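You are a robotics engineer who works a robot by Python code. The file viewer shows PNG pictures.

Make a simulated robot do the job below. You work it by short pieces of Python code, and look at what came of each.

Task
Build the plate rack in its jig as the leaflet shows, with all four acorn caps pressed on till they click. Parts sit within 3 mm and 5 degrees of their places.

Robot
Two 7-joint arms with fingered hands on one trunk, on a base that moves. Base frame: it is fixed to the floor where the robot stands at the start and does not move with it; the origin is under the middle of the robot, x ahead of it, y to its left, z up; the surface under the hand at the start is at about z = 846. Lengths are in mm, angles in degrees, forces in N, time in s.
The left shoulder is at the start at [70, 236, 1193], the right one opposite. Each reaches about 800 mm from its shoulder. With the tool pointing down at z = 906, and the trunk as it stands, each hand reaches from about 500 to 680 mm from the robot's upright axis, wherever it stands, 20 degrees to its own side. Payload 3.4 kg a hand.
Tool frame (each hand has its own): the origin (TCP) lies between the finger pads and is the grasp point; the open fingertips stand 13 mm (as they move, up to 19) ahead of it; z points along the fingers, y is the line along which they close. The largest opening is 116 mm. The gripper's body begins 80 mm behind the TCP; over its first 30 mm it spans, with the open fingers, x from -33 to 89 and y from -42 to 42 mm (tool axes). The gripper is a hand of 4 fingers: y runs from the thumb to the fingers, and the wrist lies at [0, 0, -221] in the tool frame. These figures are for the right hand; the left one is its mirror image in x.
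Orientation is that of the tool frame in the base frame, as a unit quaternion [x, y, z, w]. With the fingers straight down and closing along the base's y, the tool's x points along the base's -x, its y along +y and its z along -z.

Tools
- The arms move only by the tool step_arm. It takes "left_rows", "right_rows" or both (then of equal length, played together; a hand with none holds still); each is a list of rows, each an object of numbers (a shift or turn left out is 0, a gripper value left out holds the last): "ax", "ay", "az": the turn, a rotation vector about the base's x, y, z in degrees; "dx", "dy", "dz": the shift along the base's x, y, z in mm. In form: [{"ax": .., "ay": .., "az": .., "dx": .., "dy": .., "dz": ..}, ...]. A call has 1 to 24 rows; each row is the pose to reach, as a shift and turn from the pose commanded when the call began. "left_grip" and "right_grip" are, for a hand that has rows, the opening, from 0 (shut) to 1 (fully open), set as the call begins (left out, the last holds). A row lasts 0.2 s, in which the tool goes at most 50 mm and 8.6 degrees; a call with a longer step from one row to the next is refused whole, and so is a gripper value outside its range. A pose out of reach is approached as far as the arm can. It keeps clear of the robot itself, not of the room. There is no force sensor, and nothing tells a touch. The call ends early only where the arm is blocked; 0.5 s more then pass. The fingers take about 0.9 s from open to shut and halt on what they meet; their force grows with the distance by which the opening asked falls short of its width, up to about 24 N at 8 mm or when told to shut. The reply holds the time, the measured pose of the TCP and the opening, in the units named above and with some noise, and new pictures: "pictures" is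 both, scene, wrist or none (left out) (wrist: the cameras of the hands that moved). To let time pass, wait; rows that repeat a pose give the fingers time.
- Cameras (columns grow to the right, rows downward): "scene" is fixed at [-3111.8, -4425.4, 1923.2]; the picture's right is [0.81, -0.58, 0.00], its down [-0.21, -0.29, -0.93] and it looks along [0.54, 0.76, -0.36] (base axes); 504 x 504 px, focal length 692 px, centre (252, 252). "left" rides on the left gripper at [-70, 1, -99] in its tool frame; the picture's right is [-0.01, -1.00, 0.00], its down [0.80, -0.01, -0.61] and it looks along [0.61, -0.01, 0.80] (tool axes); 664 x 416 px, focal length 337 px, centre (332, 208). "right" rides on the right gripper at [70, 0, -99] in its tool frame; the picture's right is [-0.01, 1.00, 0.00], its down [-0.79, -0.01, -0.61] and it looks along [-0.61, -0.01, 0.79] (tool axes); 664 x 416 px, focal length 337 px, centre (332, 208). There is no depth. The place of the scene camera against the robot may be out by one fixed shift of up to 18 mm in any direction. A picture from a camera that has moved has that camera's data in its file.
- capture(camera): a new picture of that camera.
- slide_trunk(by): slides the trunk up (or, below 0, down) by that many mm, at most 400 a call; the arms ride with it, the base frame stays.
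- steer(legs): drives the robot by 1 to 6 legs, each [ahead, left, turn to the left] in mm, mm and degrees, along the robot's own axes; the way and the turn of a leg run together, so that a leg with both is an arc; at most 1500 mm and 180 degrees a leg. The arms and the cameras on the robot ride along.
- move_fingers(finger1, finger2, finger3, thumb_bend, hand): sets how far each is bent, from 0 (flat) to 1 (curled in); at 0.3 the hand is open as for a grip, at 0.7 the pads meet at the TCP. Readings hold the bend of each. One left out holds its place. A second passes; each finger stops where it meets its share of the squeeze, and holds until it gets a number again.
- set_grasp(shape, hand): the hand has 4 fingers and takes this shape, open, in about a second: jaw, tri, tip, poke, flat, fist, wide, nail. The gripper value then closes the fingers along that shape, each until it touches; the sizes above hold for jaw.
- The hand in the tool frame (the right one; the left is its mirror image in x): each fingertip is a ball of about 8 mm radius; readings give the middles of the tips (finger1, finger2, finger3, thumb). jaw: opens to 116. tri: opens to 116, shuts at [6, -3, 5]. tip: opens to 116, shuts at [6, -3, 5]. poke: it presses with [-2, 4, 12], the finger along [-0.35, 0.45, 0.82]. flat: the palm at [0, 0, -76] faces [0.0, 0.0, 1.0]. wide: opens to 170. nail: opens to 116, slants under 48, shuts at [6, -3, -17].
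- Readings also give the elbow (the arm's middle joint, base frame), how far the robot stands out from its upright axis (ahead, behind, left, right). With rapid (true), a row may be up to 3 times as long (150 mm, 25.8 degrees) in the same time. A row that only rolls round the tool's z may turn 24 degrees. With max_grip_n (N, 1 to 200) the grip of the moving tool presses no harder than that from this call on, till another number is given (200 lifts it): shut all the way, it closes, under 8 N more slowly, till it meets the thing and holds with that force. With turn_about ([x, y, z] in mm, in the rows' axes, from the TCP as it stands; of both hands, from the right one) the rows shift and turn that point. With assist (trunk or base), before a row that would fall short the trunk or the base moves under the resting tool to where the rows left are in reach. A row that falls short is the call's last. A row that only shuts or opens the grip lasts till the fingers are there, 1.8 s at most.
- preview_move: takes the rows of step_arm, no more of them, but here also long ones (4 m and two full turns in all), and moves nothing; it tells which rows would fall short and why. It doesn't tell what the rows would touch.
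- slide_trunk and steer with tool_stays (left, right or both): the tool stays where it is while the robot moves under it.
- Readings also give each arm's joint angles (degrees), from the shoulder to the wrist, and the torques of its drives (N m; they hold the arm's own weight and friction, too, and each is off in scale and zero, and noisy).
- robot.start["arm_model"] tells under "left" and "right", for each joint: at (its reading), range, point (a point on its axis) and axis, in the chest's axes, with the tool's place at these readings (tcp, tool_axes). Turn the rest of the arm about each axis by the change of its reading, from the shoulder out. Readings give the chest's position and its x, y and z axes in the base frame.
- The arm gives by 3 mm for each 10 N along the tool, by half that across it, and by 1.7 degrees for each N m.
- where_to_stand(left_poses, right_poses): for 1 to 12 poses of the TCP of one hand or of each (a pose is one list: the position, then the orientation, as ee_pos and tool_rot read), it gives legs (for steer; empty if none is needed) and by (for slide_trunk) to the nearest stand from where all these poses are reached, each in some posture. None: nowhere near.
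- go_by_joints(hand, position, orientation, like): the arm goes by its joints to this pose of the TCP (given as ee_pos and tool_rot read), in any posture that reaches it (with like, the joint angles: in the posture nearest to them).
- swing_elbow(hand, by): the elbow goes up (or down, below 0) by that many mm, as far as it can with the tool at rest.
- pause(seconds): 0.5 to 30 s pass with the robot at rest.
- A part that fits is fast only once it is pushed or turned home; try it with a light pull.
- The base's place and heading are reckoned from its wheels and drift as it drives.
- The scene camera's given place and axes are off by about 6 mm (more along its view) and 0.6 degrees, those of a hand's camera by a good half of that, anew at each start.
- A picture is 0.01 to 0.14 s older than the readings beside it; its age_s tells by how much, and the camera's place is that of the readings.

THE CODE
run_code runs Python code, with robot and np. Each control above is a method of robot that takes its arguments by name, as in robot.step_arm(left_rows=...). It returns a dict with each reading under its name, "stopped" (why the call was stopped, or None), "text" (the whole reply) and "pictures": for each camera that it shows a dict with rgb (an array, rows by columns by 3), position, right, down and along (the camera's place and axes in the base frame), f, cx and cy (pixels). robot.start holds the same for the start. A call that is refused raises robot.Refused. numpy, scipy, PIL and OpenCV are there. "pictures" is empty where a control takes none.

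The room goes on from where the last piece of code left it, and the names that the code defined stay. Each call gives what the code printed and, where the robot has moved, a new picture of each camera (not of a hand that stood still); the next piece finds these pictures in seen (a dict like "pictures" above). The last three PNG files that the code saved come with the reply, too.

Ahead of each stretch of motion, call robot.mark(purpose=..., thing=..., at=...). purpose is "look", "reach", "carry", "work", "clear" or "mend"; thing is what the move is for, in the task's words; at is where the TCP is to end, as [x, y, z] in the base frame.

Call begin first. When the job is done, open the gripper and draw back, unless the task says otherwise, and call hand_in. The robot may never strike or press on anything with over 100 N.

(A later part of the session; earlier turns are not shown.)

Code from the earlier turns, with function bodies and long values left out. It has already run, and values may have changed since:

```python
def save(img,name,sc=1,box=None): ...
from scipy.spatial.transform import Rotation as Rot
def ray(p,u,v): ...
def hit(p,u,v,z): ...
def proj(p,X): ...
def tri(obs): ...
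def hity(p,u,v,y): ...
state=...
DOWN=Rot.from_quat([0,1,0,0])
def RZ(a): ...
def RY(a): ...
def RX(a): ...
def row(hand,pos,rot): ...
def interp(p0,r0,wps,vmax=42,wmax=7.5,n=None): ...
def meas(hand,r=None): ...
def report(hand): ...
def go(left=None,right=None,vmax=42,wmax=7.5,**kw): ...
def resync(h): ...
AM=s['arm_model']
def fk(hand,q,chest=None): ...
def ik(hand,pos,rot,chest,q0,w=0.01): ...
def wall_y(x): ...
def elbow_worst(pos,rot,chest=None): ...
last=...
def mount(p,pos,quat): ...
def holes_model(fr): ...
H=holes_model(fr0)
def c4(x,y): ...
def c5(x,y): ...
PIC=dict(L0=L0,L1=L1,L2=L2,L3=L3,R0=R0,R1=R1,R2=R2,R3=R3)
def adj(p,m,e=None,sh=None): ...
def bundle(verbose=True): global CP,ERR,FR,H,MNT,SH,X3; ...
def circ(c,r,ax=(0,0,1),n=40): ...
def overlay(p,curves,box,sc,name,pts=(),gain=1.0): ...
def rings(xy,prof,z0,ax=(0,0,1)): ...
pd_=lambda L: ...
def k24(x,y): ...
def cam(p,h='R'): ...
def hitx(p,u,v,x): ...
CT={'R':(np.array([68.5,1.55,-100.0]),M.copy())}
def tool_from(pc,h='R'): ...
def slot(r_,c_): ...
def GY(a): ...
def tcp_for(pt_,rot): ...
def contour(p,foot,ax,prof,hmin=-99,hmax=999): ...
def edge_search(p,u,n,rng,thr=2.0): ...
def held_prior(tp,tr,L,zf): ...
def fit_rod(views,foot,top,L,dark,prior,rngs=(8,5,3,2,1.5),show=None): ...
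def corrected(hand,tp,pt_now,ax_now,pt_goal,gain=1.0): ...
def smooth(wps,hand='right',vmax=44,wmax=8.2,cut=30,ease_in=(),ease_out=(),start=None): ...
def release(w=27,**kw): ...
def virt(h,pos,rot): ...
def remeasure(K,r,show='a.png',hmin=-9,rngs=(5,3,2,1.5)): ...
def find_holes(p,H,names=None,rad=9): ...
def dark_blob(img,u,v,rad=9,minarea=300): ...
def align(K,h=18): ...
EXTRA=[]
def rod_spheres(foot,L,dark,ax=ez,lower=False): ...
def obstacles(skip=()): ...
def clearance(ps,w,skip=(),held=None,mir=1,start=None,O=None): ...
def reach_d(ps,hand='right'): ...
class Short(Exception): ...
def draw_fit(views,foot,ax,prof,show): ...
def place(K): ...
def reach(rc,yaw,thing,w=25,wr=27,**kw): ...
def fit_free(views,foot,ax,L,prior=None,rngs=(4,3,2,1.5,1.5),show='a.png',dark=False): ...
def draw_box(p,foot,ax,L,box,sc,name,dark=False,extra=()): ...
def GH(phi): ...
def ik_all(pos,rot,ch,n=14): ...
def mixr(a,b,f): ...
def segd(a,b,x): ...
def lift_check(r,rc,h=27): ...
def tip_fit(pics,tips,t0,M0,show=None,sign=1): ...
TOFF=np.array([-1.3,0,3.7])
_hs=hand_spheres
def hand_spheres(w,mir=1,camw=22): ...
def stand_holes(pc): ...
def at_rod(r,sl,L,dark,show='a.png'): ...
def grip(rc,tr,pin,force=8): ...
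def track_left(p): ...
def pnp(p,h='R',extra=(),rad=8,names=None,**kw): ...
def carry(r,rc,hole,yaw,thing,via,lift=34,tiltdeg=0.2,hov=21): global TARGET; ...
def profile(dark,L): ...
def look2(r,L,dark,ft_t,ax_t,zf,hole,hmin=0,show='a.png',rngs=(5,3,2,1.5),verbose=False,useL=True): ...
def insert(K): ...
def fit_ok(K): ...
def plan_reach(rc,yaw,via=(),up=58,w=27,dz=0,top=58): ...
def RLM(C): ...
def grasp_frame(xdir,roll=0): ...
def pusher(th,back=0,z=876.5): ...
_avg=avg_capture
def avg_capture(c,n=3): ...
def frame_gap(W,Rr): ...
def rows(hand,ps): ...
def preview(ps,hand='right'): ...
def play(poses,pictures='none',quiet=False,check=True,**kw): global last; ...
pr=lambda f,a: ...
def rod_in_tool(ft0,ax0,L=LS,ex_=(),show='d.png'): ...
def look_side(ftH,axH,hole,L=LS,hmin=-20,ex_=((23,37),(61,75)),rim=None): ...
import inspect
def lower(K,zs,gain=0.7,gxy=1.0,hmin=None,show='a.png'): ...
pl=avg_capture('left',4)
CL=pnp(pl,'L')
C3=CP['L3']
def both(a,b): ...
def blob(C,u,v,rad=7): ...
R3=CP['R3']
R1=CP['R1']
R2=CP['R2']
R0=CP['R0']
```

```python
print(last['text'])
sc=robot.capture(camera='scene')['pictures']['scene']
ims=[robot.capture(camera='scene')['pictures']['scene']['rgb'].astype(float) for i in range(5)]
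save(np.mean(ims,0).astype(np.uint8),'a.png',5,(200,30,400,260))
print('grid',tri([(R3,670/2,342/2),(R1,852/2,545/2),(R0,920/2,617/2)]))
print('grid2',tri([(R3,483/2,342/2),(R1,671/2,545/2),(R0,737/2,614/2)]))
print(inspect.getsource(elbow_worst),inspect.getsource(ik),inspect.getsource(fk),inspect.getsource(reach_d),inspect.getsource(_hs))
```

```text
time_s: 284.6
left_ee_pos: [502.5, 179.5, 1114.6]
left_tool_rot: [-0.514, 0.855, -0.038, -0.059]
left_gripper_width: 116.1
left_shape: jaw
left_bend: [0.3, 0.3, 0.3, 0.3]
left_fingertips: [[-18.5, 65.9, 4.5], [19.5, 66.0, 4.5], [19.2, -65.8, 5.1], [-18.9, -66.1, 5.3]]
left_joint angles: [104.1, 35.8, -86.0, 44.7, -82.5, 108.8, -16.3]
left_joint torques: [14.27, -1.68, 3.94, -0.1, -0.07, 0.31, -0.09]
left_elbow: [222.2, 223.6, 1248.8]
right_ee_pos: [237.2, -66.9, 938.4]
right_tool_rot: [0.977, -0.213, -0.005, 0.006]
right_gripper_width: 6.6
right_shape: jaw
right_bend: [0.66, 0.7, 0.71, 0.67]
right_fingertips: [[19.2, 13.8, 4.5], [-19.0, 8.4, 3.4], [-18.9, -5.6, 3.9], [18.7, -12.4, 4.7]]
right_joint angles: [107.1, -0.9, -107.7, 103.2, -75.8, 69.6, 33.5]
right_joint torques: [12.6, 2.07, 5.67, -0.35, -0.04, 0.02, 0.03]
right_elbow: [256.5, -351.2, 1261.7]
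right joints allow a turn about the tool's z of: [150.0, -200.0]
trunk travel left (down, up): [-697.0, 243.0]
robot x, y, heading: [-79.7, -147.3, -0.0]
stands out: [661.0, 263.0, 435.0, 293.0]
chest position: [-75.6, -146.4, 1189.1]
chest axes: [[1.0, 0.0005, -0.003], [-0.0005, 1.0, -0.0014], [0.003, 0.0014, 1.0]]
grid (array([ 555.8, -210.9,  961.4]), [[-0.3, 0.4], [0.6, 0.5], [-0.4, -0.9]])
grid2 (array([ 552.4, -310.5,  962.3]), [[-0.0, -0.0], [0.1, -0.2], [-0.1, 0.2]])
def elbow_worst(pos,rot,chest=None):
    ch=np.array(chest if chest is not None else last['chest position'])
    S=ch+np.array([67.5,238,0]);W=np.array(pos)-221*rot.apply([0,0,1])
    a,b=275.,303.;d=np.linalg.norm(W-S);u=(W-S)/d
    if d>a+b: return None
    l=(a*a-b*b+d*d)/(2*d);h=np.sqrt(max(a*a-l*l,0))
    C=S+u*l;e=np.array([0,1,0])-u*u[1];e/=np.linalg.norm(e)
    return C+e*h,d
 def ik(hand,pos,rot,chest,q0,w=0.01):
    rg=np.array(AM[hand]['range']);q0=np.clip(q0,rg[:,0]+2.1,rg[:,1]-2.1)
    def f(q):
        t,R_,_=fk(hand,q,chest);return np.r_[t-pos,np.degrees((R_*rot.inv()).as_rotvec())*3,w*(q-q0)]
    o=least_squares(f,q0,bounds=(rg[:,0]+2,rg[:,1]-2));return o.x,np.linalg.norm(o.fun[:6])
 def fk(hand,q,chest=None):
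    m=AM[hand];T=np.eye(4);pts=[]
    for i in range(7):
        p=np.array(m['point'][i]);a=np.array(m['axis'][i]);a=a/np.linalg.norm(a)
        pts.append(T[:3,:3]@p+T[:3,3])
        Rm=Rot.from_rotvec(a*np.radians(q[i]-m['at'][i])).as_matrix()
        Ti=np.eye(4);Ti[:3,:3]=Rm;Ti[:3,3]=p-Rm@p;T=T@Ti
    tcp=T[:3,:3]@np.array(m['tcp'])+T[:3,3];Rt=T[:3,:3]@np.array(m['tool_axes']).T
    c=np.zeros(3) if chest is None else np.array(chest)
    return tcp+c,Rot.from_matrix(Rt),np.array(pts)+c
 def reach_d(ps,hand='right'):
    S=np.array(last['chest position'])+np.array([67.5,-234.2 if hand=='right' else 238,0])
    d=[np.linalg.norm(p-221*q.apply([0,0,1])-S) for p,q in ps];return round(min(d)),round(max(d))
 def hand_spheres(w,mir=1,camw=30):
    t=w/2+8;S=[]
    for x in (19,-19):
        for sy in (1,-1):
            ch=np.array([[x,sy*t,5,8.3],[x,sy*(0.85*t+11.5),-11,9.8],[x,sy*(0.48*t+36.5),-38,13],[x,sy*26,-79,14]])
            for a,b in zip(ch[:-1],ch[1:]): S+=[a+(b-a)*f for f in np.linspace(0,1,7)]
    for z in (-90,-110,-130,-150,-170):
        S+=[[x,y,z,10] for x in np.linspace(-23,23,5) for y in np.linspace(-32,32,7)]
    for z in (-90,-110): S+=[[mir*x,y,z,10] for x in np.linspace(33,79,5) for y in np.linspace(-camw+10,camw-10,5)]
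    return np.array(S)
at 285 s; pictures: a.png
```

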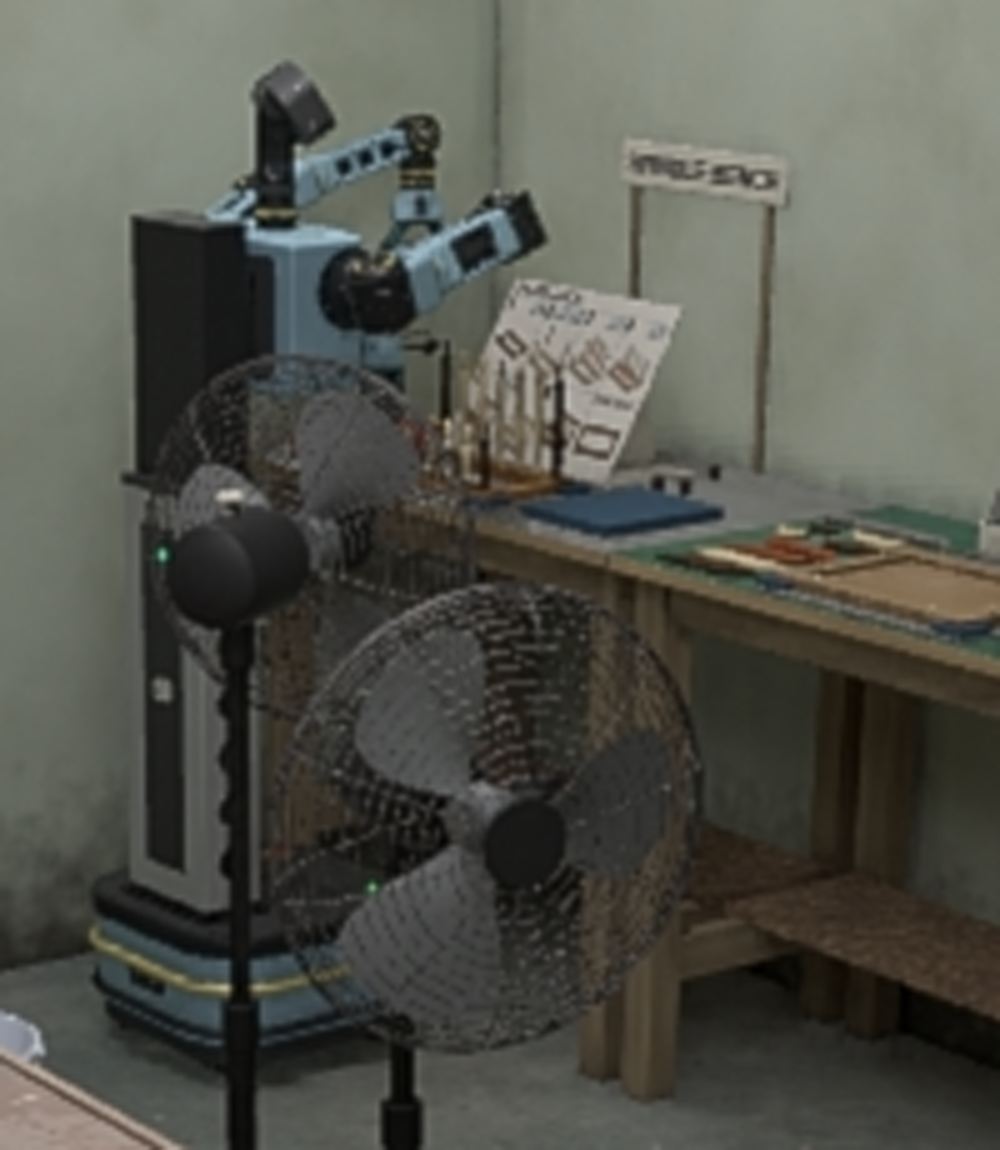

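```python
S=sc
def s5(u,v): return (200+u/5,30+v/5)
for nm,uv in [('my leg foot',(600,1078)),('inlay leg foot',(655,1098)),('back leg',(830,1018)),('wall line',(760,968)),('wall line2',(940,1030)),('base corner',(235,1085)),('base rear left',(100,1030))]:
    print(nm,hit(S,*s5(*uv),0))
print('shelf corner',hity(S,*s5(735,908),-660),'side rail',hity(S,*s5(690,935),-660),hity(S,*s5(690,975),-660),'my shelf',hity(S,*s5(810,870),-600))
print('base top',hitx(S,*s5(100,880),-330),hity(S,*s5(240,925),-390))
print('chest',hity(S,*s5(358,240),-290),hity(S,*s5(300,395),-290))
# leaflet plane
A=np.array([482.4,-318.3,844.5]);B=np.array([494.5,99.7,842.7]);G=np.array([552.4,-310.5,962.3]);nL=np.cross(B-A,G-A);nL/=np.linalg.norm(nL)
def onleaf(C,u,v):
    o,d=ray(C,u,v);return o+d*((A-o)@nL)/(d@nL)
TR_,TL_=onleaf(R3,457/2,654/2),onleaf(R3,1262/2,651/2);print('top',TR_,TL_)
def hole_d(C,u,v,z,rad=9):
    b=dark_blob(C['rgb'],u,v,rad,minarea=150);J=np.array([hit(C,b[0]+1,b[1],z)-hit(C,b[0],b[1],z),hit(C,b[0],b[1]+1,z)-hit(C,b[0],b[1],z)])[:,:2]
    return b[2]*np.sqrt(abs(np.linalg.det(J)))
print('rail holes',[round(hole_d(C3,u/2,v/2,852),1) for u,v in [(438,195),(492,134),(551,67)]],[round(hole_d(CL,u/2,v/2,852,8),1) for u,v in [(1212,98),(1204,180)]],'frame holes',[round(hole_d(C3,u/2,v/2,866,7),1) for u,v in [(761,454),(800,489)]])
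print(AM['left']['range'])
GL=lambda yaw:RZ(yaw)*DOWN
q=np.array(last['left_joint angles']);ch=np.array(last['chest position'])
for p,yaw in [((510,190,1080),100),((515,210,1040),140),((523,232,1000),178.4),((523,232,845),178.4),((523,232,1000),178.4),((440,0,1080),110),((330,-150,1080),88.4),((250,-170,975),88.4)]:
    q,e=ik('left',np.array(p,float),GL(yaw),ch,q);print(p,yaw,q.round(),round(e,1),elbow_worst(p,GL(yaw)))
```

```text
my leg foot [ 324.8 -559.1    0. ]
inlay leg foot [ 336. -677.    0.]
back leg [ 823.  -565.7   -0. ]
wall line [ 908.  -307.4    0. ]
wall line2 [ 928.4 -714.1    0. ]
base corner [-163.9 -247.4   -0. ]
base rear left [-196.    92.3    0. ]
shelf corner [ 502.8 -660.   275.7] side rail [ 409.9 -660.   249. ] [ 413.9 -660.   182.7] my shelf [ 721.8 -600.   283.5]
base top [-330.  -122.8  336.5] [-254.5 -390.   319.7]
chest [  30.8 -290.  1293. ] [ -73.5 -290.  1077.6]
top [ 634.9 -321.9 1102.3] [ 647.4  100.5 1100.8]
rail holes [np.float64(9.9), np.float64(9.8), np.float64(9.9)] [np.float64(9.9), np.float64(9.9)] frame holes [np.float64(9.0), np.float64(9.0)]
[[-66.0, 170.0], [-23.0, 147.0], [-147.0, 147.0], [2.0, 144.0], [-164.0, 164.0], [-115.0, 115.0], [-172.0, 172.0]]
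(510, 190, 1080) 100 [102.  39. -89.  55. -87. 102.  26.] 0.0 (array([ 218. ,  240.4, 1237.9]), np.float64(539.1027545839477))
(515, 210, 1040) 140 [ 98.  41. -90.  54. -88.  98.  63.] 0.0 (array([ 217. ,  246.5, 1220. ]), np.float64(541.1300952636067))
(523, 232, 1000) 178.4 [ 94.  40. -91.  48. -89.  93.  96.] 0.0 (array([ 220.8,  243.5, 1202.8]), np.float64(550.2699155868872))
(523, 232, 845) 178.4 [ 78.  35. -93.  39. -89.  76.  93.] 0.0 (array([ 228. ,  221.5, 1134.4]), np.float64(562.9680097483338))
(523, 232, 1000) 178.4 [ 94.  40. -91.  48. -89.  93.  96.] 0.0 (array([ 220.8,  243.5, 1202.8]), np.float64(550.2699155868872))
(440, 0, 1080) 110 [100.  32. -85.  83. -82. 102.  72.] 0.0 (array([ 231.2,  213.3, 1248.9]), np.float64(470.8564324717249))
(330, -150, 1080) 88.4 [101.  16. -82.  96. -78. 100.  80.] 0.0 (array([ 248.8,  140.7, 1274.1]), np.float64(430.35308759203764))
(250, -170, 975) 88.4 [ 92.  15. -91. 113. -88.  89.  96.] 0.0 (array([ 263.7,  132.7, 1196.4]), np.float64(367.5564990583081))
at 285 s; pictures: none, as the robot has not moved
```

```python
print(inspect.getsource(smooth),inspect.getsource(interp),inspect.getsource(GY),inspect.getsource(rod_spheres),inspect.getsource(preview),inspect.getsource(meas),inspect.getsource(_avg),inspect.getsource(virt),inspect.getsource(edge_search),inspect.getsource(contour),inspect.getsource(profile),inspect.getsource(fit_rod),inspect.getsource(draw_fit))
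print(EXTRA.keys() if isinstance(EXTRA,dict) else EXTRA, TOFF, {k:np.round(v,1).tolist() for k,v in X3.items()} if isinstance(X3,dict) else X3)
```

```text
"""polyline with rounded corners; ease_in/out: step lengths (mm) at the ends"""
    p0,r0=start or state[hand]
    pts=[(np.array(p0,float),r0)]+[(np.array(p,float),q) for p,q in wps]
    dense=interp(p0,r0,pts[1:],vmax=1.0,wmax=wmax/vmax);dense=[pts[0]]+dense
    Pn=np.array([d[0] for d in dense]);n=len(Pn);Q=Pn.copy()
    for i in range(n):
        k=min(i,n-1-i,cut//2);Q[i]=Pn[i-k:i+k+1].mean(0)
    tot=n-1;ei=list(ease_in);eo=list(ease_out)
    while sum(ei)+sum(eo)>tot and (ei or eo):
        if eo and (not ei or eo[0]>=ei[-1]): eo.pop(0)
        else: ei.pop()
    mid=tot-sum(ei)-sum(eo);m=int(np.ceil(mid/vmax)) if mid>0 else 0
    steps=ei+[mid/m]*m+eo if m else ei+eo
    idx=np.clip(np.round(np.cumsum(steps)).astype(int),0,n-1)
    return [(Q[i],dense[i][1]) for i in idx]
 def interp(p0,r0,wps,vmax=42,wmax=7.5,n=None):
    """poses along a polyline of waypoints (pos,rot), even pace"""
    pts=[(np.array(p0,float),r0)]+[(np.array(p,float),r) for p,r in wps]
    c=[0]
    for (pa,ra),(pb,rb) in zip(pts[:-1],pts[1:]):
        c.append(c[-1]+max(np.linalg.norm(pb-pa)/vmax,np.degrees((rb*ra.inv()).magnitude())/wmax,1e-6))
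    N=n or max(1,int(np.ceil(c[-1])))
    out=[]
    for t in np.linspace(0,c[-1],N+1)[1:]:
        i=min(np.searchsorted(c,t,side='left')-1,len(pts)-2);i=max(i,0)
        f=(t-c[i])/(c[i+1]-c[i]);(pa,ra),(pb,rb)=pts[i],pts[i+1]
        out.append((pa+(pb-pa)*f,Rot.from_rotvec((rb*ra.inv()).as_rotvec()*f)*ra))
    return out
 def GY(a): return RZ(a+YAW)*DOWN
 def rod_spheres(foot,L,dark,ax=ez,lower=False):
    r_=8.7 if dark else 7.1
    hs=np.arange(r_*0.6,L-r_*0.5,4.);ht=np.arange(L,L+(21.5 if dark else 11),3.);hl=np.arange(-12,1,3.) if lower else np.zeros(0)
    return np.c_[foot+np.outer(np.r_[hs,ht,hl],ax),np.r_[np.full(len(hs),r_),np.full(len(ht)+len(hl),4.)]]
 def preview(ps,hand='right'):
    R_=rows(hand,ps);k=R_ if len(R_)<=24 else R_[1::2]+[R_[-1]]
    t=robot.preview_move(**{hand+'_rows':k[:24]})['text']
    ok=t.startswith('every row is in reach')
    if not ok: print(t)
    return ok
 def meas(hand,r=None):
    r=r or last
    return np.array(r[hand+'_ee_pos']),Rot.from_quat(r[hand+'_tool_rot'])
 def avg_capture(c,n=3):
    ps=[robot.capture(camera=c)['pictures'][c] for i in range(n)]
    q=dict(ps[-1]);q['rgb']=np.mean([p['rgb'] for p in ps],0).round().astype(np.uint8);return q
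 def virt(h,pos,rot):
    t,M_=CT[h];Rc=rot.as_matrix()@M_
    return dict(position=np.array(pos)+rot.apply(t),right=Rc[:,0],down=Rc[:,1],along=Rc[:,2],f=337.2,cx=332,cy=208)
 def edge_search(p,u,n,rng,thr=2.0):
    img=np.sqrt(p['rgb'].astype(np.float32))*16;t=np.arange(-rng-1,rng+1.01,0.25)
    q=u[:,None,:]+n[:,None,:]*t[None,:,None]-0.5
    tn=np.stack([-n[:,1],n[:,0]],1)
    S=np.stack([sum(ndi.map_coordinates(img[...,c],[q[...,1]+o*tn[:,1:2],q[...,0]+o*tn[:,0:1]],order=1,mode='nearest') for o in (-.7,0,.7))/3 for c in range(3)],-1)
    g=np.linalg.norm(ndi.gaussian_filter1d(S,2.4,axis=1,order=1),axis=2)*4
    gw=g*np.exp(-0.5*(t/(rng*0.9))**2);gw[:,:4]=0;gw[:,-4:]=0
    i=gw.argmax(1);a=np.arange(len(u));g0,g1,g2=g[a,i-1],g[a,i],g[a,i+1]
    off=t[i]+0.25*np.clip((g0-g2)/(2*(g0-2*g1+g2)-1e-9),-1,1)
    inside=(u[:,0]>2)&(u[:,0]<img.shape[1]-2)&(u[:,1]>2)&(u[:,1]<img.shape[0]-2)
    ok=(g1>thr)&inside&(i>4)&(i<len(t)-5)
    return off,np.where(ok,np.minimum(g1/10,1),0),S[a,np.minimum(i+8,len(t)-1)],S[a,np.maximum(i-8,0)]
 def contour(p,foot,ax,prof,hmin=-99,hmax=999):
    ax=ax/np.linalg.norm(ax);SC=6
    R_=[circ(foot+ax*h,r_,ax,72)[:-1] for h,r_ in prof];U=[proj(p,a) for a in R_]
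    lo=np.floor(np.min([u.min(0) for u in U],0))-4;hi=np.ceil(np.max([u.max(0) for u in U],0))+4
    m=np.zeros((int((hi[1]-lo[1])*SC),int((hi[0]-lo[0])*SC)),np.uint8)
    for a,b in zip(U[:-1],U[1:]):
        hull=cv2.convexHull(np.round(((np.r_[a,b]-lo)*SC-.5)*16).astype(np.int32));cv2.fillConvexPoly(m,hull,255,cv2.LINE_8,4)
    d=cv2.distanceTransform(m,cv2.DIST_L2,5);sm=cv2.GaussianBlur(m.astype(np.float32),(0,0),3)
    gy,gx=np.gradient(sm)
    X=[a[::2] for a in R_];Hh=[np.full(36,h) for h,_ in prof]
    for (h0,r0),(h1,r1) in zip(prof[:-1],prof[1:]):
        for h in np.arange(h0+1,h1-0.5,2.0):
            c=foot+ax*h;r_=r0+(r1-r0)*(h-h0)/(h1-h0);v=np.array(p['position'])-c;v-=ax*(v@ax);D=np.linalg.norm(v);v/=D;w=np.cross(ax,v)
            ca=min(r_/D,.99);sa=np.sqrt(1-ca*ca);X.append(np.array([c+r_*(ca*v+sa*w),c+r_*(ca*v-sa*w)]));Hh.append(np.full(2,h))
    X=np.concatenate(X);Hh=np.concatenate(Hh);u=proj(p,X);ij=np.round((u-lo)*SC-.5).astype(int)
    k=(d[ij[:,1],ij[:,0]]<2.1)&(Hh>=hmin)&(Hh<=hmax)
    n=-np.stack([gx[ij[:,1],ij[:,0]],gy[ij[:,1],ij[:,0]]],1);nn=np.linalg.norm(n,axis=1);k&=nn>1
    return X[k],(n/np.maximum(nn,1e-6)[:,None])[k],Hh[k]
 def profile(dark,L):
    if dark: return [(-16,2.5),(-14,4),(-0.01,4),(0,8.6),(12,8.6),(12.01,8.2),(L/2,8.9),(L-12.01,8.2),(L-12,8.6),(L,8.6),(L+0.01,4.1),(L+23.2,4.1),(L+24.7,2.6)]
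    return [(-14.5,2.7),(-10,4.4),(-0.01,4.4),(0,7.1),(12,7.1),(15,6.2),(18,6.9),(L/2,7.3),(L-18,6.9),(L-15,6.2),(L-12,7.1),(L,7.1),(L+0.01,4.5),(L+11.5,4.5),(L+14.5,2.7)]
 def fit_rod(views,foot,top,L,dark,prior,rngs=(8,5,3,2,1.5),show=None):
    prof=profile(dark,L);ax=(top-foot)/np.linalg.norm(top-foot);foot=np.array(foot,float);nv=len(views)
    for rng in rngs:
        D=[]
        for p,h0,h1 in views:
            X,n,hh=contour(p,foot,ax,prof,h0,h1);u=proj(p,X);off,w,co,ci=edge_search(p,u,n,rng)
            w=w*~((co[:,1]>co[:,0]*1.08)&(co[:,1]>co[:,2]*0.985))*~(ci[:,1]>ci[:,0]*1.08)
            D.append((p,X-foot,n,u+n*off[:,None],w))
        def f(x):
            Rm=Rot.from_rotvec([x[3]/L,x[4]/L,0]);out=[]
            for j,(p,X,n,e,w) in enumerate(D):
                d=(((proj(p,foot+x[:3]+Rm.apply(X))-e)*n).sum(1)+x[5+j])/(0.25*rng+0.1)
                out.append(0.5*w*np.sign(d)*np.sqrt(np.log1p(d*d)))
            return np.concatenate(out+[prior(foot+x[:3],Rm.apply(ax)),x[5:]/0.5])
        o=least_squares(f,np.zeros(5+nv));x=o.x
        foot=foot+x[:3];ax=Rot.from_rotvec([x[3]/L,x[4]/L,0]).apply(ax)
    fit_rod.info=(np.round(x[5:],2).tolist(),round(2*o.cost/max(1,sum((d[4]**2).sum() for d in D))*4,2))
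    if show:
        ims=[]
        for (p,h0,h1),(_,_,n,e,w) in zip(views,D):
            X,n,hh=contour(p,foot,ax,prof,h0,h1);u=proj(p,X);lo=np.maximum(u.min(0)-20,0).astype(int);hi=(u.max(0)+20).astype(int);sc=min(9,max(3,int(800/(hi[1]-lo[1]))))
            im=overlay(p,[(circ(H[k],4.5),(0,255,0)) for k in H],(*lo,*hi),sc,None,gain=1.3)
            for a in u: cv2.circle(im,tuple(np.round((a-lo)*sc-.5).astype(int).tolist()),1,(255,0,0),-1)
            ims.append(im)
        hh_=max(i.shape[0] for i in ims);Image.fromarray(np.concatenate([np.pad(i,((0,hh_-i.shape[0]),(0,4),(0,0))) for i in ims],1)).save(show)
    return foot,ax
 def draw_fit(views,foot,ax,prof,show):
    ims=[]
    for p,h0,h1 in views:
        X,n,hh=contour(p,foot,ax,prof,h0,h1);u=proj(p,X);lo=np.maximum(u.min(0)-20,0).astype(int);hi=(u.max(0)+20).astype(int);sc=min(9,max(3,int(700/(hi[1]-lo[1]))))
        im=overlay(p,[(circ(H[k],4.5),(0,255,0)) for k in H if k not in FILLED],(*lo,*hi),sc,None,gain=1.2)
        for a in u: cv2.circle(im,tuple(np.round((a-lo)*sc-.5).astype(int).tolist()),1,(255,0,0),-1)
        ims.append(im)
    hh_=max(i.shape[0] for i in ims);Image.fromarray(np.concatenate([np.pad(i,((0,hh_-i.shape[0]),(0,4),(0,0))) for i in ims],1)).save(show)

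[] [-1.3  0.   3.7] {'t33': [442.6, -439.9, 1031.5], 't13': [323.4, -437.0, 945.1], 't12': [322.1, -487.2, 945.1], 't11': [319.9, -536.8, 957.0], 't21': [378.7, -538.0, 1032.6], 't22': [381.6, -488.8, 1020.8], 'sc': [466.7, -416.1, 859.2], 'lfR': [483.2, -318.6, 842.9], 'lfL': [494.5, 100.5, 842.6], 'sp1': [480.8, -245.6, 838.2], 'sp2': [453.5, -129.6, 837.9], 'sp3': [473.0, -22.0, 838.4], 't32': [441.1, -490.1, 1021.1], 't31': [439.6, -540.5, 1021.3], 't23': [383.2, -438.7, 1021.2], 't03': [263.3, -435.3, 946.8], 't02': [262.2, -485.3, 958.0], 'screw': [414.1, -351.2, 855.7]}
at 285 s; pictures: none, as the robot has not moved
```

```python
def box(c,half,R_=None): return (np.array(c,float),np.array(half,float),R_ or Rot.identity())
def sdf(b,P):
    d=np.abs(b[2].inv().apply(P-b[0]))-b[1];return np.linalg.norm(np.maximum(d,0),axis=1)+np.minimum(d.max(1),0)
RY_=RZ(-1.58);ZT=838
up_=(TR_+TL_-A-B)/2;Lh=np.linalg.norm(up_);up_/=Lh;yy=(B-A)/np.linalg.norm(B-A);xx=np.cross(yy,up_);xx/=np.linalg.norm(xx);up_=np.cross(xx,yy)
ENV=dict(leaflet=box((A+B+TR_+TL_)/4+xx*2,[4,212,Lh/2+1],Rot.from_matrix(np.c_[xx,yy,up_])),
 foot=box([585,-111,840],[97,210,4],RY_),strut=box([625,-111,950],[45,135,110],RY_),
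 table=box([480,-200,ZT-20],[285,463,20],RY_),tray=box([342,108,852],[120,70,14],RY_),
 frame=box([320,-172,855],[92,166,11],RY_),stand=box([350,-512,848],[115,100,10.5],RY_),
 wallL=box([330,338+50,1200],[1500,50,1200],RY_),wallB=box([800+50,0,1200],[50,1500,1200],RY_),
 sign1=box([777,-45,1100],[12,12,270],RY_),sign2=box([770,-385,1100],[12,12,270],RY_),sign=box([770,-215,1400],[12,220,60],RY_))
def arm_spheres(hand,q,ch):
    t,R_,P=fk(hand,q,ch);sh,el,wr=P[1],P[3],P[5]
    S=[np.r_[sh+(el-sh)*f,52] for f in np.linspace(0,1,8)]+[np.r_[el+(wr-el)*f,50-8*f] for f in np.linspace(0,1,10)]+[np.r_[wr+R_.apply([0,0,z]),40] for z in (25,50)]
    return np.array(S)
def rail_spheres(c_t,ax_t,side_t):
    return np.array([np.r_[np.array(c_t)+np.array(ax_t)*s+np.array(side_t)*t,7.2] for s in np.linspace(-154,154,45) for t in (-6,6)])
def check(hand,ps,w,held=None,start=None,q0=None,ch=None,skip=(),other=None,verbose=True):
    mir=1 if hand=='right' else -1;S0=hand_spheres(w,mir);O=obstacles(skip);best={}
    ch=np.array(last['chest position'] if ch is None else ch);q=np.array(last[hand+'_joint angles'] if q0 is None else q0,float)
    seq=[start or state[hand]]+list(ps);worst=0;Q=[]
    def upd(key,d,p):
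        if d<best.get(key,(999,))[0]: best[key]=(round(float(d),1),np.round(p).astype(int).tolist())
    for a,b in zip(seq[:-1],seq[1:]):
        q,e=ik(hand,b[0],b[1],ch,q);worst=max(worst,e);Q.append(q);AS=arm_spheres(hand,q,ch)
        for p,g in interp(a[0],a[1],[b],vmax=8,wmax=4):
            for nm,S in (('hand',S0),('held',held)):
                if S is None: continue
                W=p+g.apply(S[:,:3])
                for k,bx in ENV.items():
                    if k not in skip: upd((nm,k),(sdf(bx,W)-S[:,3]).min(),p)
                for k,o in list(O.items())+([('other',other)] if other is not None else []):
                    if np.min(np.linalg.norm(o[:,:2]-p[:2],axis=1))<330: upd((nm,k),(np.linalg.norm(W[:,None]-o[None,:,:3],axis=2)-S[:,3:]-o[None,:,3]).min(),p)
        for k,bx in ENV.items(): upd(('arm',k),(sdf(bx,AS[:,:3])-AS[:,3]).min(),b[0])
        for k,o in list(O.items())+([('other',other)] if other is not None else []): upd(('arm',k),(np.linalg.norm(AS[:,None,:3]-o[None,:,:3],axis=2)-AS[:,3:]-o[None,:,3]).min(),b[0])
    check.Q=Q;out=sorted(best.items(),key=lambda kv:kv[1][0])[:5]
    if verbose: print(hand,len(ps),'rows; ik err',round(worst,1),'q',q.round().tolist(),'\n  ',out)
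    return out[0][1][0]
def look_pose(hand,c,heading,pitch):
    """camera at c, looking toward heading, pitch below level; the hand above the camera's axis"""
    g=RZ(heading)*RY(-(52.4-pitch))*(RZ(0) if hand=='right' else RZ(180))*DOWN
    return np.array(c,float)-g.apply(CT[hand[0].upper()][0]),g
po,go_=look_pose('right',[420,-520,1090],120,30);V=virt('R',po,go_);print(po,V['along'],V['position'])
print(proj(V,[H[k]+[0,0,95] for k in ('F0','F3','F6')]).round(),proj(V,[H[k]+[0,0,170] for k in ('B0','B3','B6')]).round())
p0,g0=state['right']
psR=smooth([(p0+[0,0,66],g0),(np.array([262,-200,1012]),GY(150)),(np.array([290,-380,1025]),mixr(GY(140),go_,0.6)),(po,go_)],ease_in=(10,20,30),ease_out=(28,20,12,5),cut=30,vmax=36)
check('right',psR[:4],22);check('right',psR[4:],116,start=psR[3]);print(preview(psR))
RAIL1=np.array([523.4,231.9,845]);gL=GL(178.42)
psL=smooth([(np.array([512,205,1060]),GL(125)),(np.array([523,231,990]),gL)],hand='left',ease_in=(10,20,30),ease_out=(30,22,14),cut=30,vmax=40)
check('left',psL,116);print(preview(psL,'left'))
```

```text
[ 370.6 -431.4 1023.6] [-0.4  0.7 -0.5] [ 420. -520. 1090.]
[[266. 308.]
 [311. 281.]
 [389. 235.]] [[150. 356.]
 [170. 338.]
 [210. 299.]]
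right 4 rows; ik err 0.0 q [113.0, 8.0, -101.0, 109.0, -70.0, 76.0, 31.0] 
   [(('hand', 'F1'), (3.1, [237, -66, 943])), (('hand', 'F0'), (4.5, [237, -66, 943])), (('hand', 'F2'), (9.0, [237, -66, 943])), (('hand', 'F3'), (46.7, [237, -66, 943])), (('hand', 'frame'), (59.3, [237, -66, 943]))]
right 13 rows; ik err 0.0 q [112.0, 64.0, -112.0, 93.0, -58.0, 89.0, -4.0] 
   [(('hand', 'B6'), (20.5, [286, -354, 1023])), (('hand', 'F0'), (24.6, [244, -102, 1006])), (('hand', 'F6'), (31.8, [270, -249, 1016])), (('hand', 'B5'), (33.5, [279, -312, 1020])), (('hand', 'F1'), (39.3, [250, -137, 1008]))]
True
left 18 rows; ik err 0.0 q [93.0, 40.0, -92.0, 49.0, -88.0, 92.0, 97.0] 
   [(('hand', 'wallL'), (20.4, [523, 231, 990])), (('arm', 'wallL'), (40.0, [517, 217, 1028])), (('hand', 'leaflet'), (60.2, [523, 231, 990])), (('hand', 'strut'), (107.7, [503, 176, 1110])), (('hand', 'tray'), (113.7, [523, 231, 990]))]
True
at 285 s; pictures: scene
```

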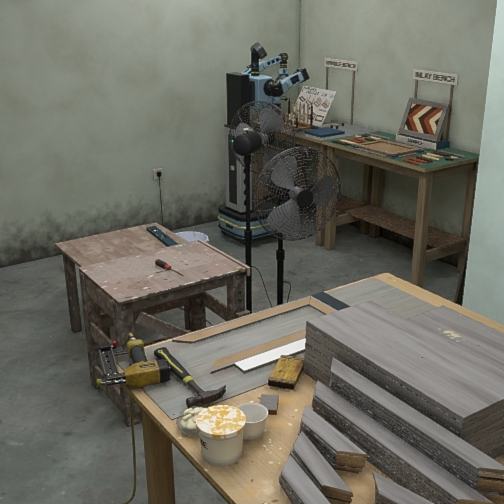

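```python
print([hit(CP['L1'],u/2,v/2,-3.7).round() for u,v in [(494,495),(510,630),(524,765)]],[hit(CP['L0'],u/2,v/2,-3.7).round() for u,v in [(464,410),(486,540)]])
save(np.clip(PIC['L1']['rgb']*1.3,0,255).astype(np.uint8),'a.png',6,(200,235,300,400))
save(np.clip(PIC['L3']['rgb']*1.6,0,255).astype(np.uint8),'b.png',3,(0,0,300,330))
print([hit(C3,u/2,v/2,-3.7).round() for u,v in [(490,5),(310,232),(50,560),(3,615)]])
```

```text
[array([-423.,  360.,   -4.]), array([-844.,  367.,   -4.]), array([-1401.,   383.,    -4.])] [array([-439.,  362.,   -4.]), array([-867.,  376.,   -4.])]
[array([281., 340.,  -4.]), array([-263.,  354.,   -4.]), array([-1630.,   391.,    -4.]), array([-1993.,   408.,    -4.])]
at 285 s; pictures: a.png, b.png
```

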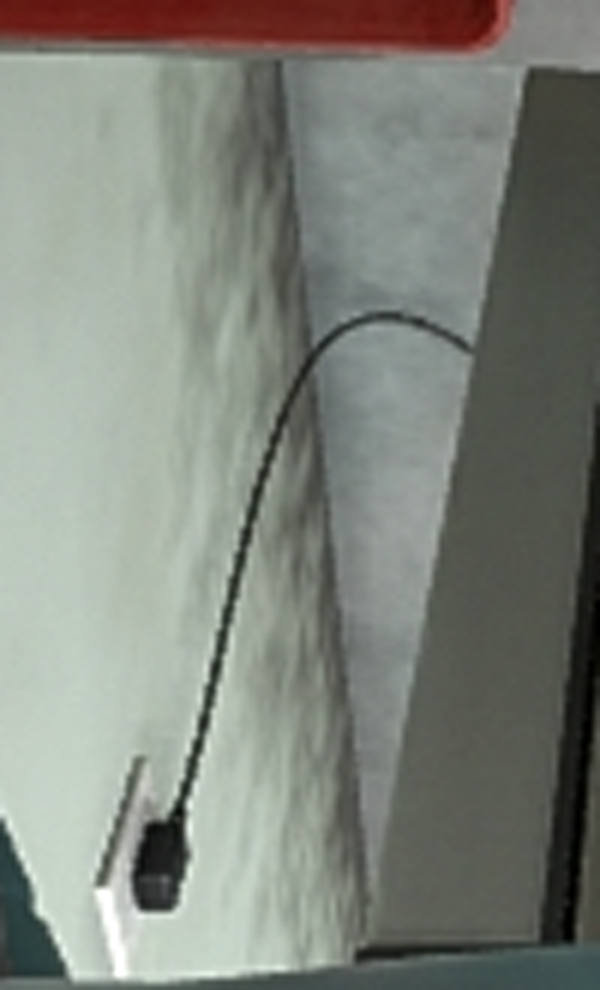

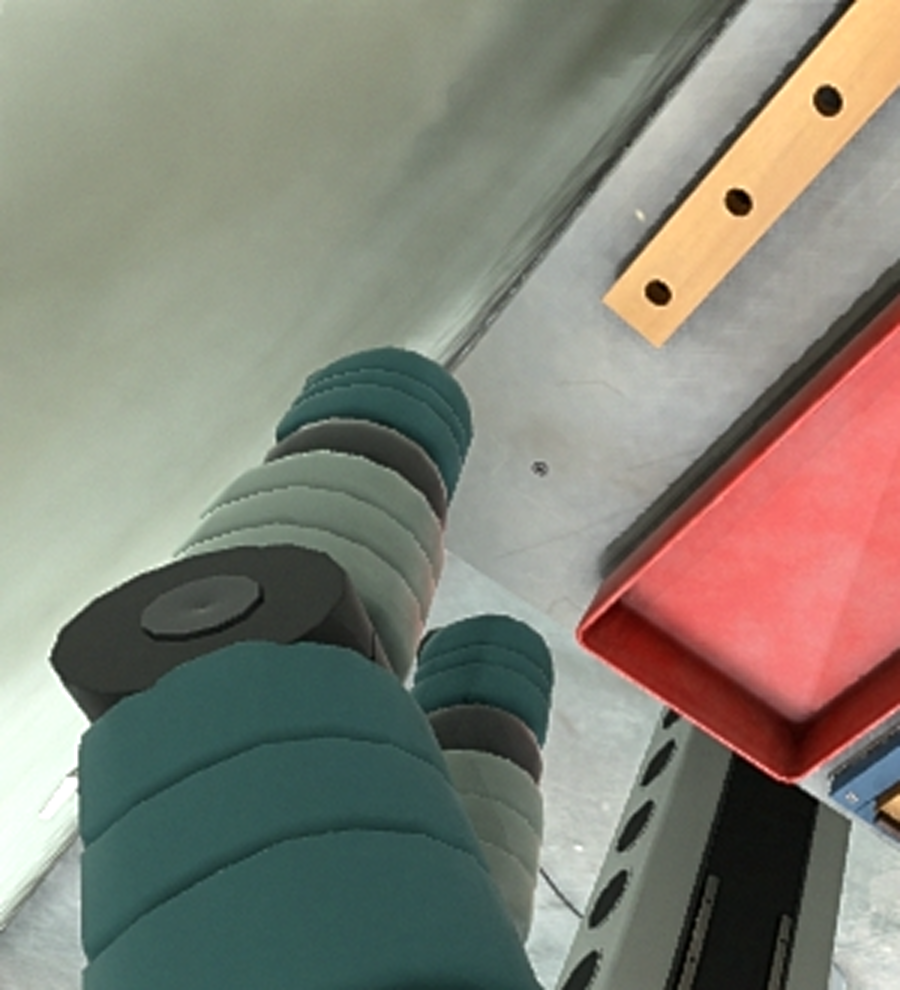

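```python
psL=smooth([(np.array([512,195,1060]),GL(125)),(np.array([521,220,985]),gL)],hand='left',ease_in=(10,20,30),ease_out=(30,22,14),cut=30,vmax=42)
def stretch(ps,n): return list(ps)+[ps[-1]]*(n-len(ps))
n=max(len(psL),len(psR));psL=stretch(psL,n);psR=stretch(psR,n);print(n);check('left',psL,100)
robot.mark(purpose='clear',thing='short spindle',at=psR[3][0].tolist());release(22)
USE_LM=False
r=play({'right':psR[:4],'left':psL[:4]},left_grip=100/116,quiet=True)
robot.mark(purpose='reach',thing='top rail',at=psL[-1][0].tolist())
r=play({'right':psR[4:],'left':psL[4:]},right_grip=1.0,pictures='wrist')
pl=avg_capture('left',4);pr=avg_capture('right',4);PL1=cam(pl,'L');PR1=cam(pr)
save(pl['rgb'],'a.png',2);save(pr['rgb'],'b.png',2)
```

```text
18
left 18 rows; ik err 0.0 q [93.0, 41.0, -92.0, 51.0, -88.0, 91.0, 99.0] 
   [(('hand', 'wallL'), (35.3, [521, 220, 985])), (('arm', 'wallL'), (39.8, [518, 210, 1014])), (('hand', 'leaflet'), (56.9, [521, 220, 985])), (('hand', 'tray'), (108.4, [521, 220, 985])), (('hand', 'strut'), (112.5, [503, 176, 1110]))]
right pos [ 368.7 -429.8 1024. ] err [-1.9  1.6  0.4] roterr [-0.02, -0.03, 0.07] w 116.0 J [111.1, 64.4, -110.1, 94.0, -59.0, 89.4, -2.6] stop None
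left pos [520.5 221.6 986.9] err [-0.5  1.6  1.9] roterr [-0.0, -0.0, -0.02] w 99.9 J [92.2, 41.4, -90.6, 51.7, -89.4, 91.6, 98.6] stop None
at 292 s; pictures: scene, right, left, a.png, b.png
```

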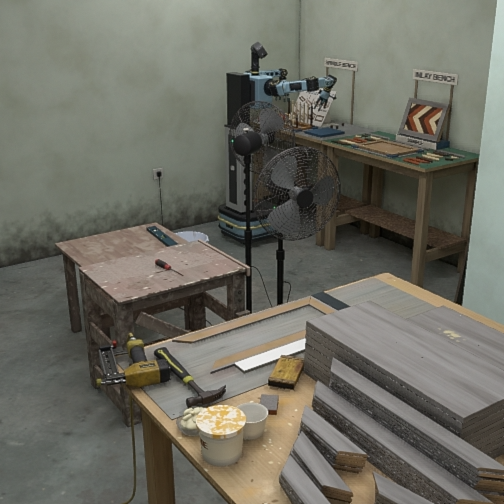

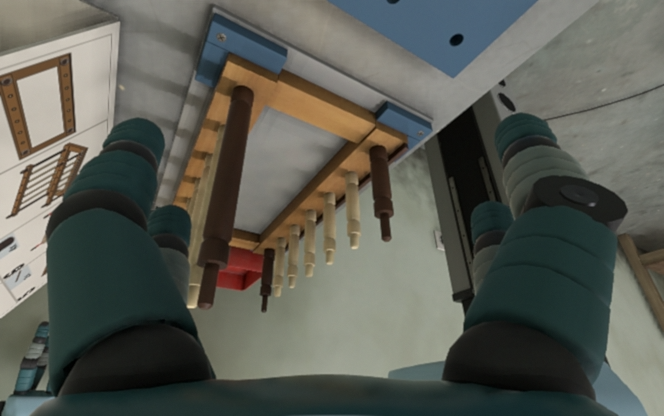

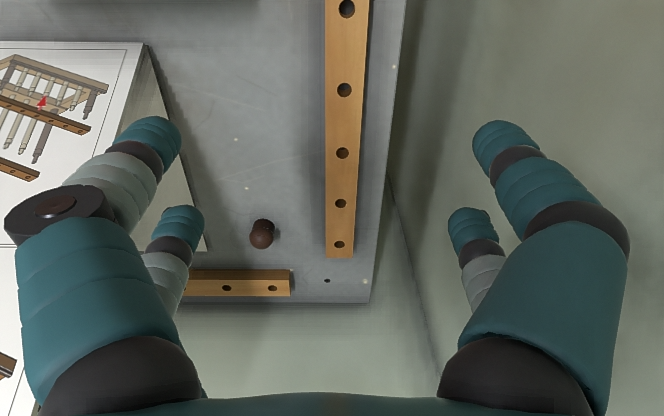

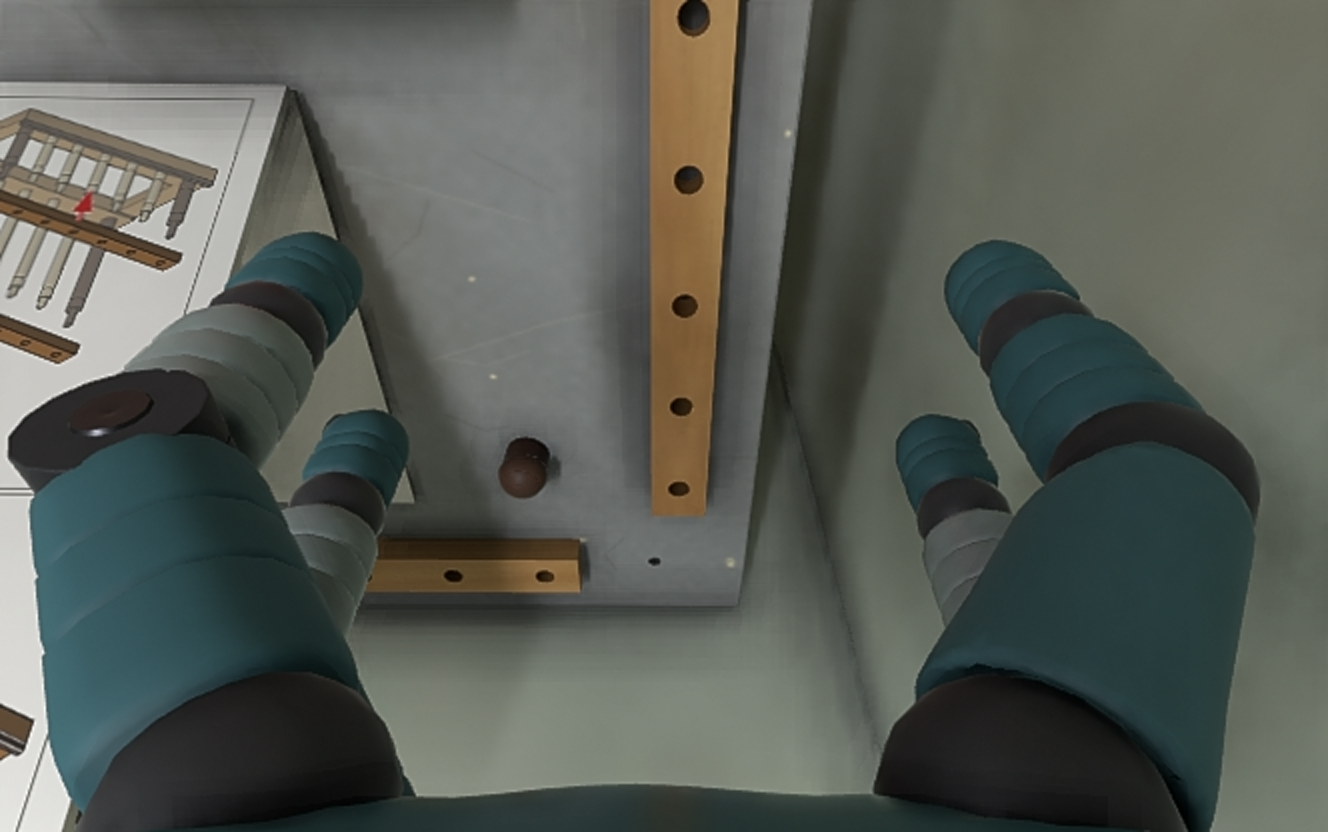

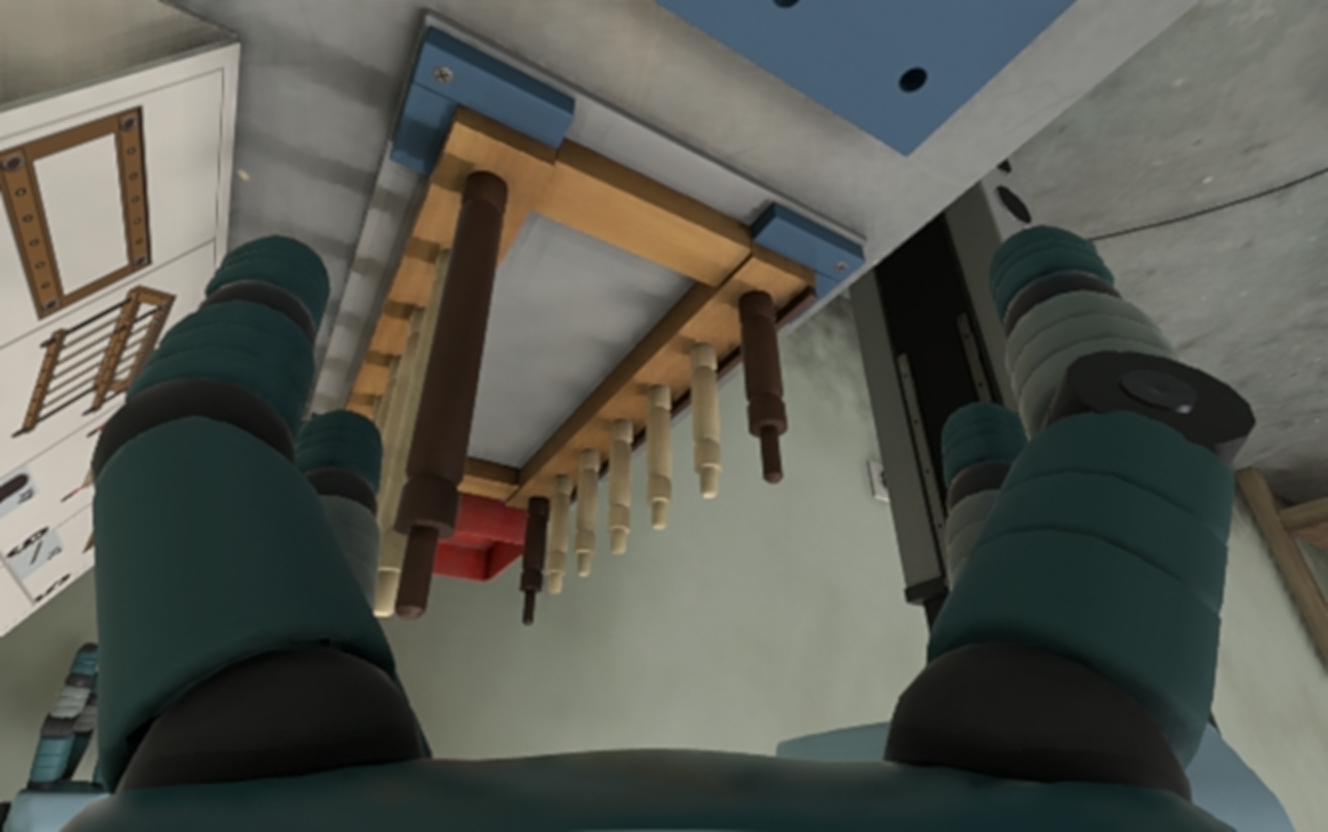

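```python
C=PL1
def holes_in(C,uvs,z,rad=10):
    out=[]
    for u,v in uvs:
        b=dark_blob(C['rgb'],u,v,rad,minarea=150);out.append(hit(C,b[0],b[1],z) if b else np.full(3,np.nan))
    return np.array(out)
for z in (850,852,854):
    P=holes_in(C,[(344,90),(342,153),(340.5,203),(339.5,244)],z,11);print(z,P.round(1).tolist(),np.linalg.norm(np.diff(P,axis=0),axis=1))
print('rail2',holes_in(C,[(226.5,288),(272.5,288.3)],852,7))
print('rail2 end',hit(C,290,280,852),hit(C,290,296,852),hit(C,290,269.5,838))
print('cap',hit(C,261,237,855),'leaf',hit(C,143.5,43,843),'foot corner',hit(C,206.5,251,843),'table corner',hit(C,369,302.5,838))
print('wall corner line',[hitx(C,u/2,v/2,x).round() for x in (790,810,830) for u,v in [(830,560)]],[hity(C,u/2,v/2,325).round() for u,v in [(778,360),(830,560),(876,740)]])
save(pl['rgb'],'a.png',8,(225,195,385,310))
```

```text
850 [[526.1, 230.7, 850.0], [574.6, 229.4, 850.0], [623.1, 227.9, 850.0], [671.6, 226.7, 850.0]] [48.6 48.5 48.5]
852 [[525.4, 230.6, 852.0], [573.6, 229.3, 852.0], [621.6, 227.8, 852.0], [669.7, 226.6, 852.0]] [48.2 48.1 48.1]
854 [[524.8, 230.6, 854.0], [572.5, 229.3, 854.0], [620.2, 227.8, 854.0], [667.8, 226.6, 854.0]] [47.7 47.7 47.7]
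rail2 [[730.  107.6 852. ]
 [731.4 155.7 852. ]]
rail2 end [718.7 175.4 852. ] [744.4 173.  852. ] [718.2 174.1 838. ]
cap [656.1 155.1 855. ] leaf [495.4  99.4 843. ] foot corner [684.4  94.7 843. ] table corner [775.8 260.8 838. ]
wall corner line [array([790., 325., 793.]), array([810., 331., 776.]), array([830., 337., 759.])] [array([793., 325., 548.]), array([790., 325., 793.]), array([790., 325., 911.])]
at 292 s; pictures: a.png
```

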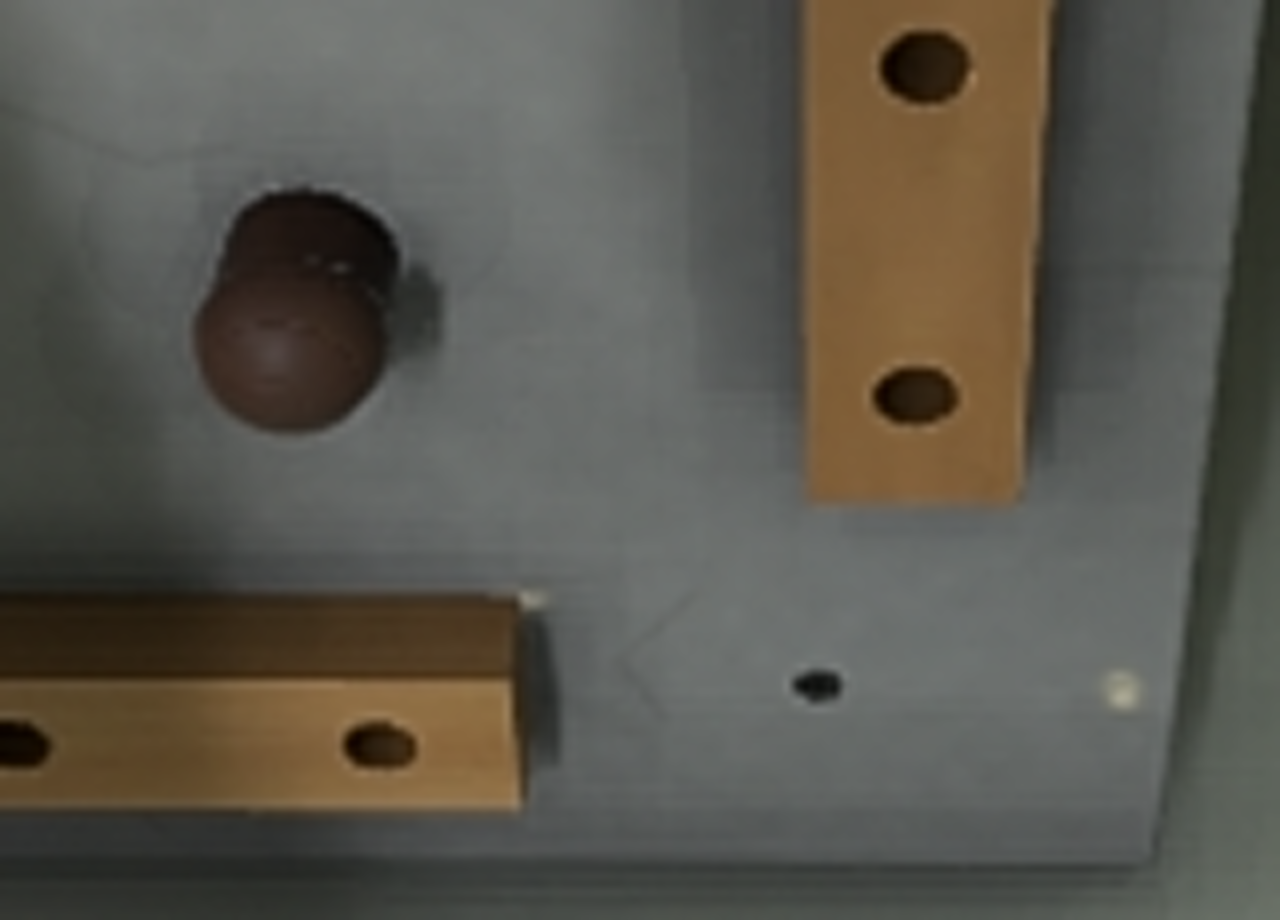

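```python
CAP4=np.array([654,155,838.])
print(tool_from(PL1,'L')[0]-state['left'][0],last['left_fingertips'])
pg=np.array([525.0,229.6,872.])
ps=smooth([(pg+[0,0,40],gL),(pg,gL)],hand='left',ease_in=(10,20,30),ease_out=(22,14,6),cut=24,vmax=36)
check('left',ps,44)
robot.mark(purpose='reach',thing='top rail',at=[525,230,857])
r=play({'left':ps},left_grip=42/116,pictures='wrist');print(r['left_fingertips'])
pl=avg_capture('left',3);PL2=cam(pl,'L');print(tool_from(PL2,'L')[0]-state['left'][0]);save(pl['rgb'],'a.png',2)
```

```text
[-1.8  0.7  1.1] [[-19.5, 58.5, 5.6], [19.2, 58.3, 5.5], [19.5, -57.0, 5.3], [-18.8, -58.8, 4.0]]
left 7 rows; ik err 0.0 q [80.0, 36.0, -92.0, 41.0, -89.0, 79.0, 93.0] 
   [(('hand', 'table'), (17.0, [525, 230, 872])), (('hand', 'tray'), (38.3, [525, 230, 872])), (('hand', 'wallL'), (39.1, [525, 230, 872])), (('arm', 'wallL'), (43.8, [522, 221, 975])), (('hand', 'leaflet'), (62.5, [525, 229, 899]))]
left pos [525.2 231.4 875.1] err [0.2 1.8 3.1] roterr [0.23, -0.0, -0.14] w 42.5 J [80.5, 37.2, -91.4, 42.5, -89.9, 79.6, 93.6] stop None
[[-19.1, 29.2, 4.4], [17.9, 29.0, 3.9], [19.6, -29.9, 3.4], [-18.8, -29.2, 4.1]]
[-2.1  0.5  3.8]
at 294 s; pictures: scene, left, a.png
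```

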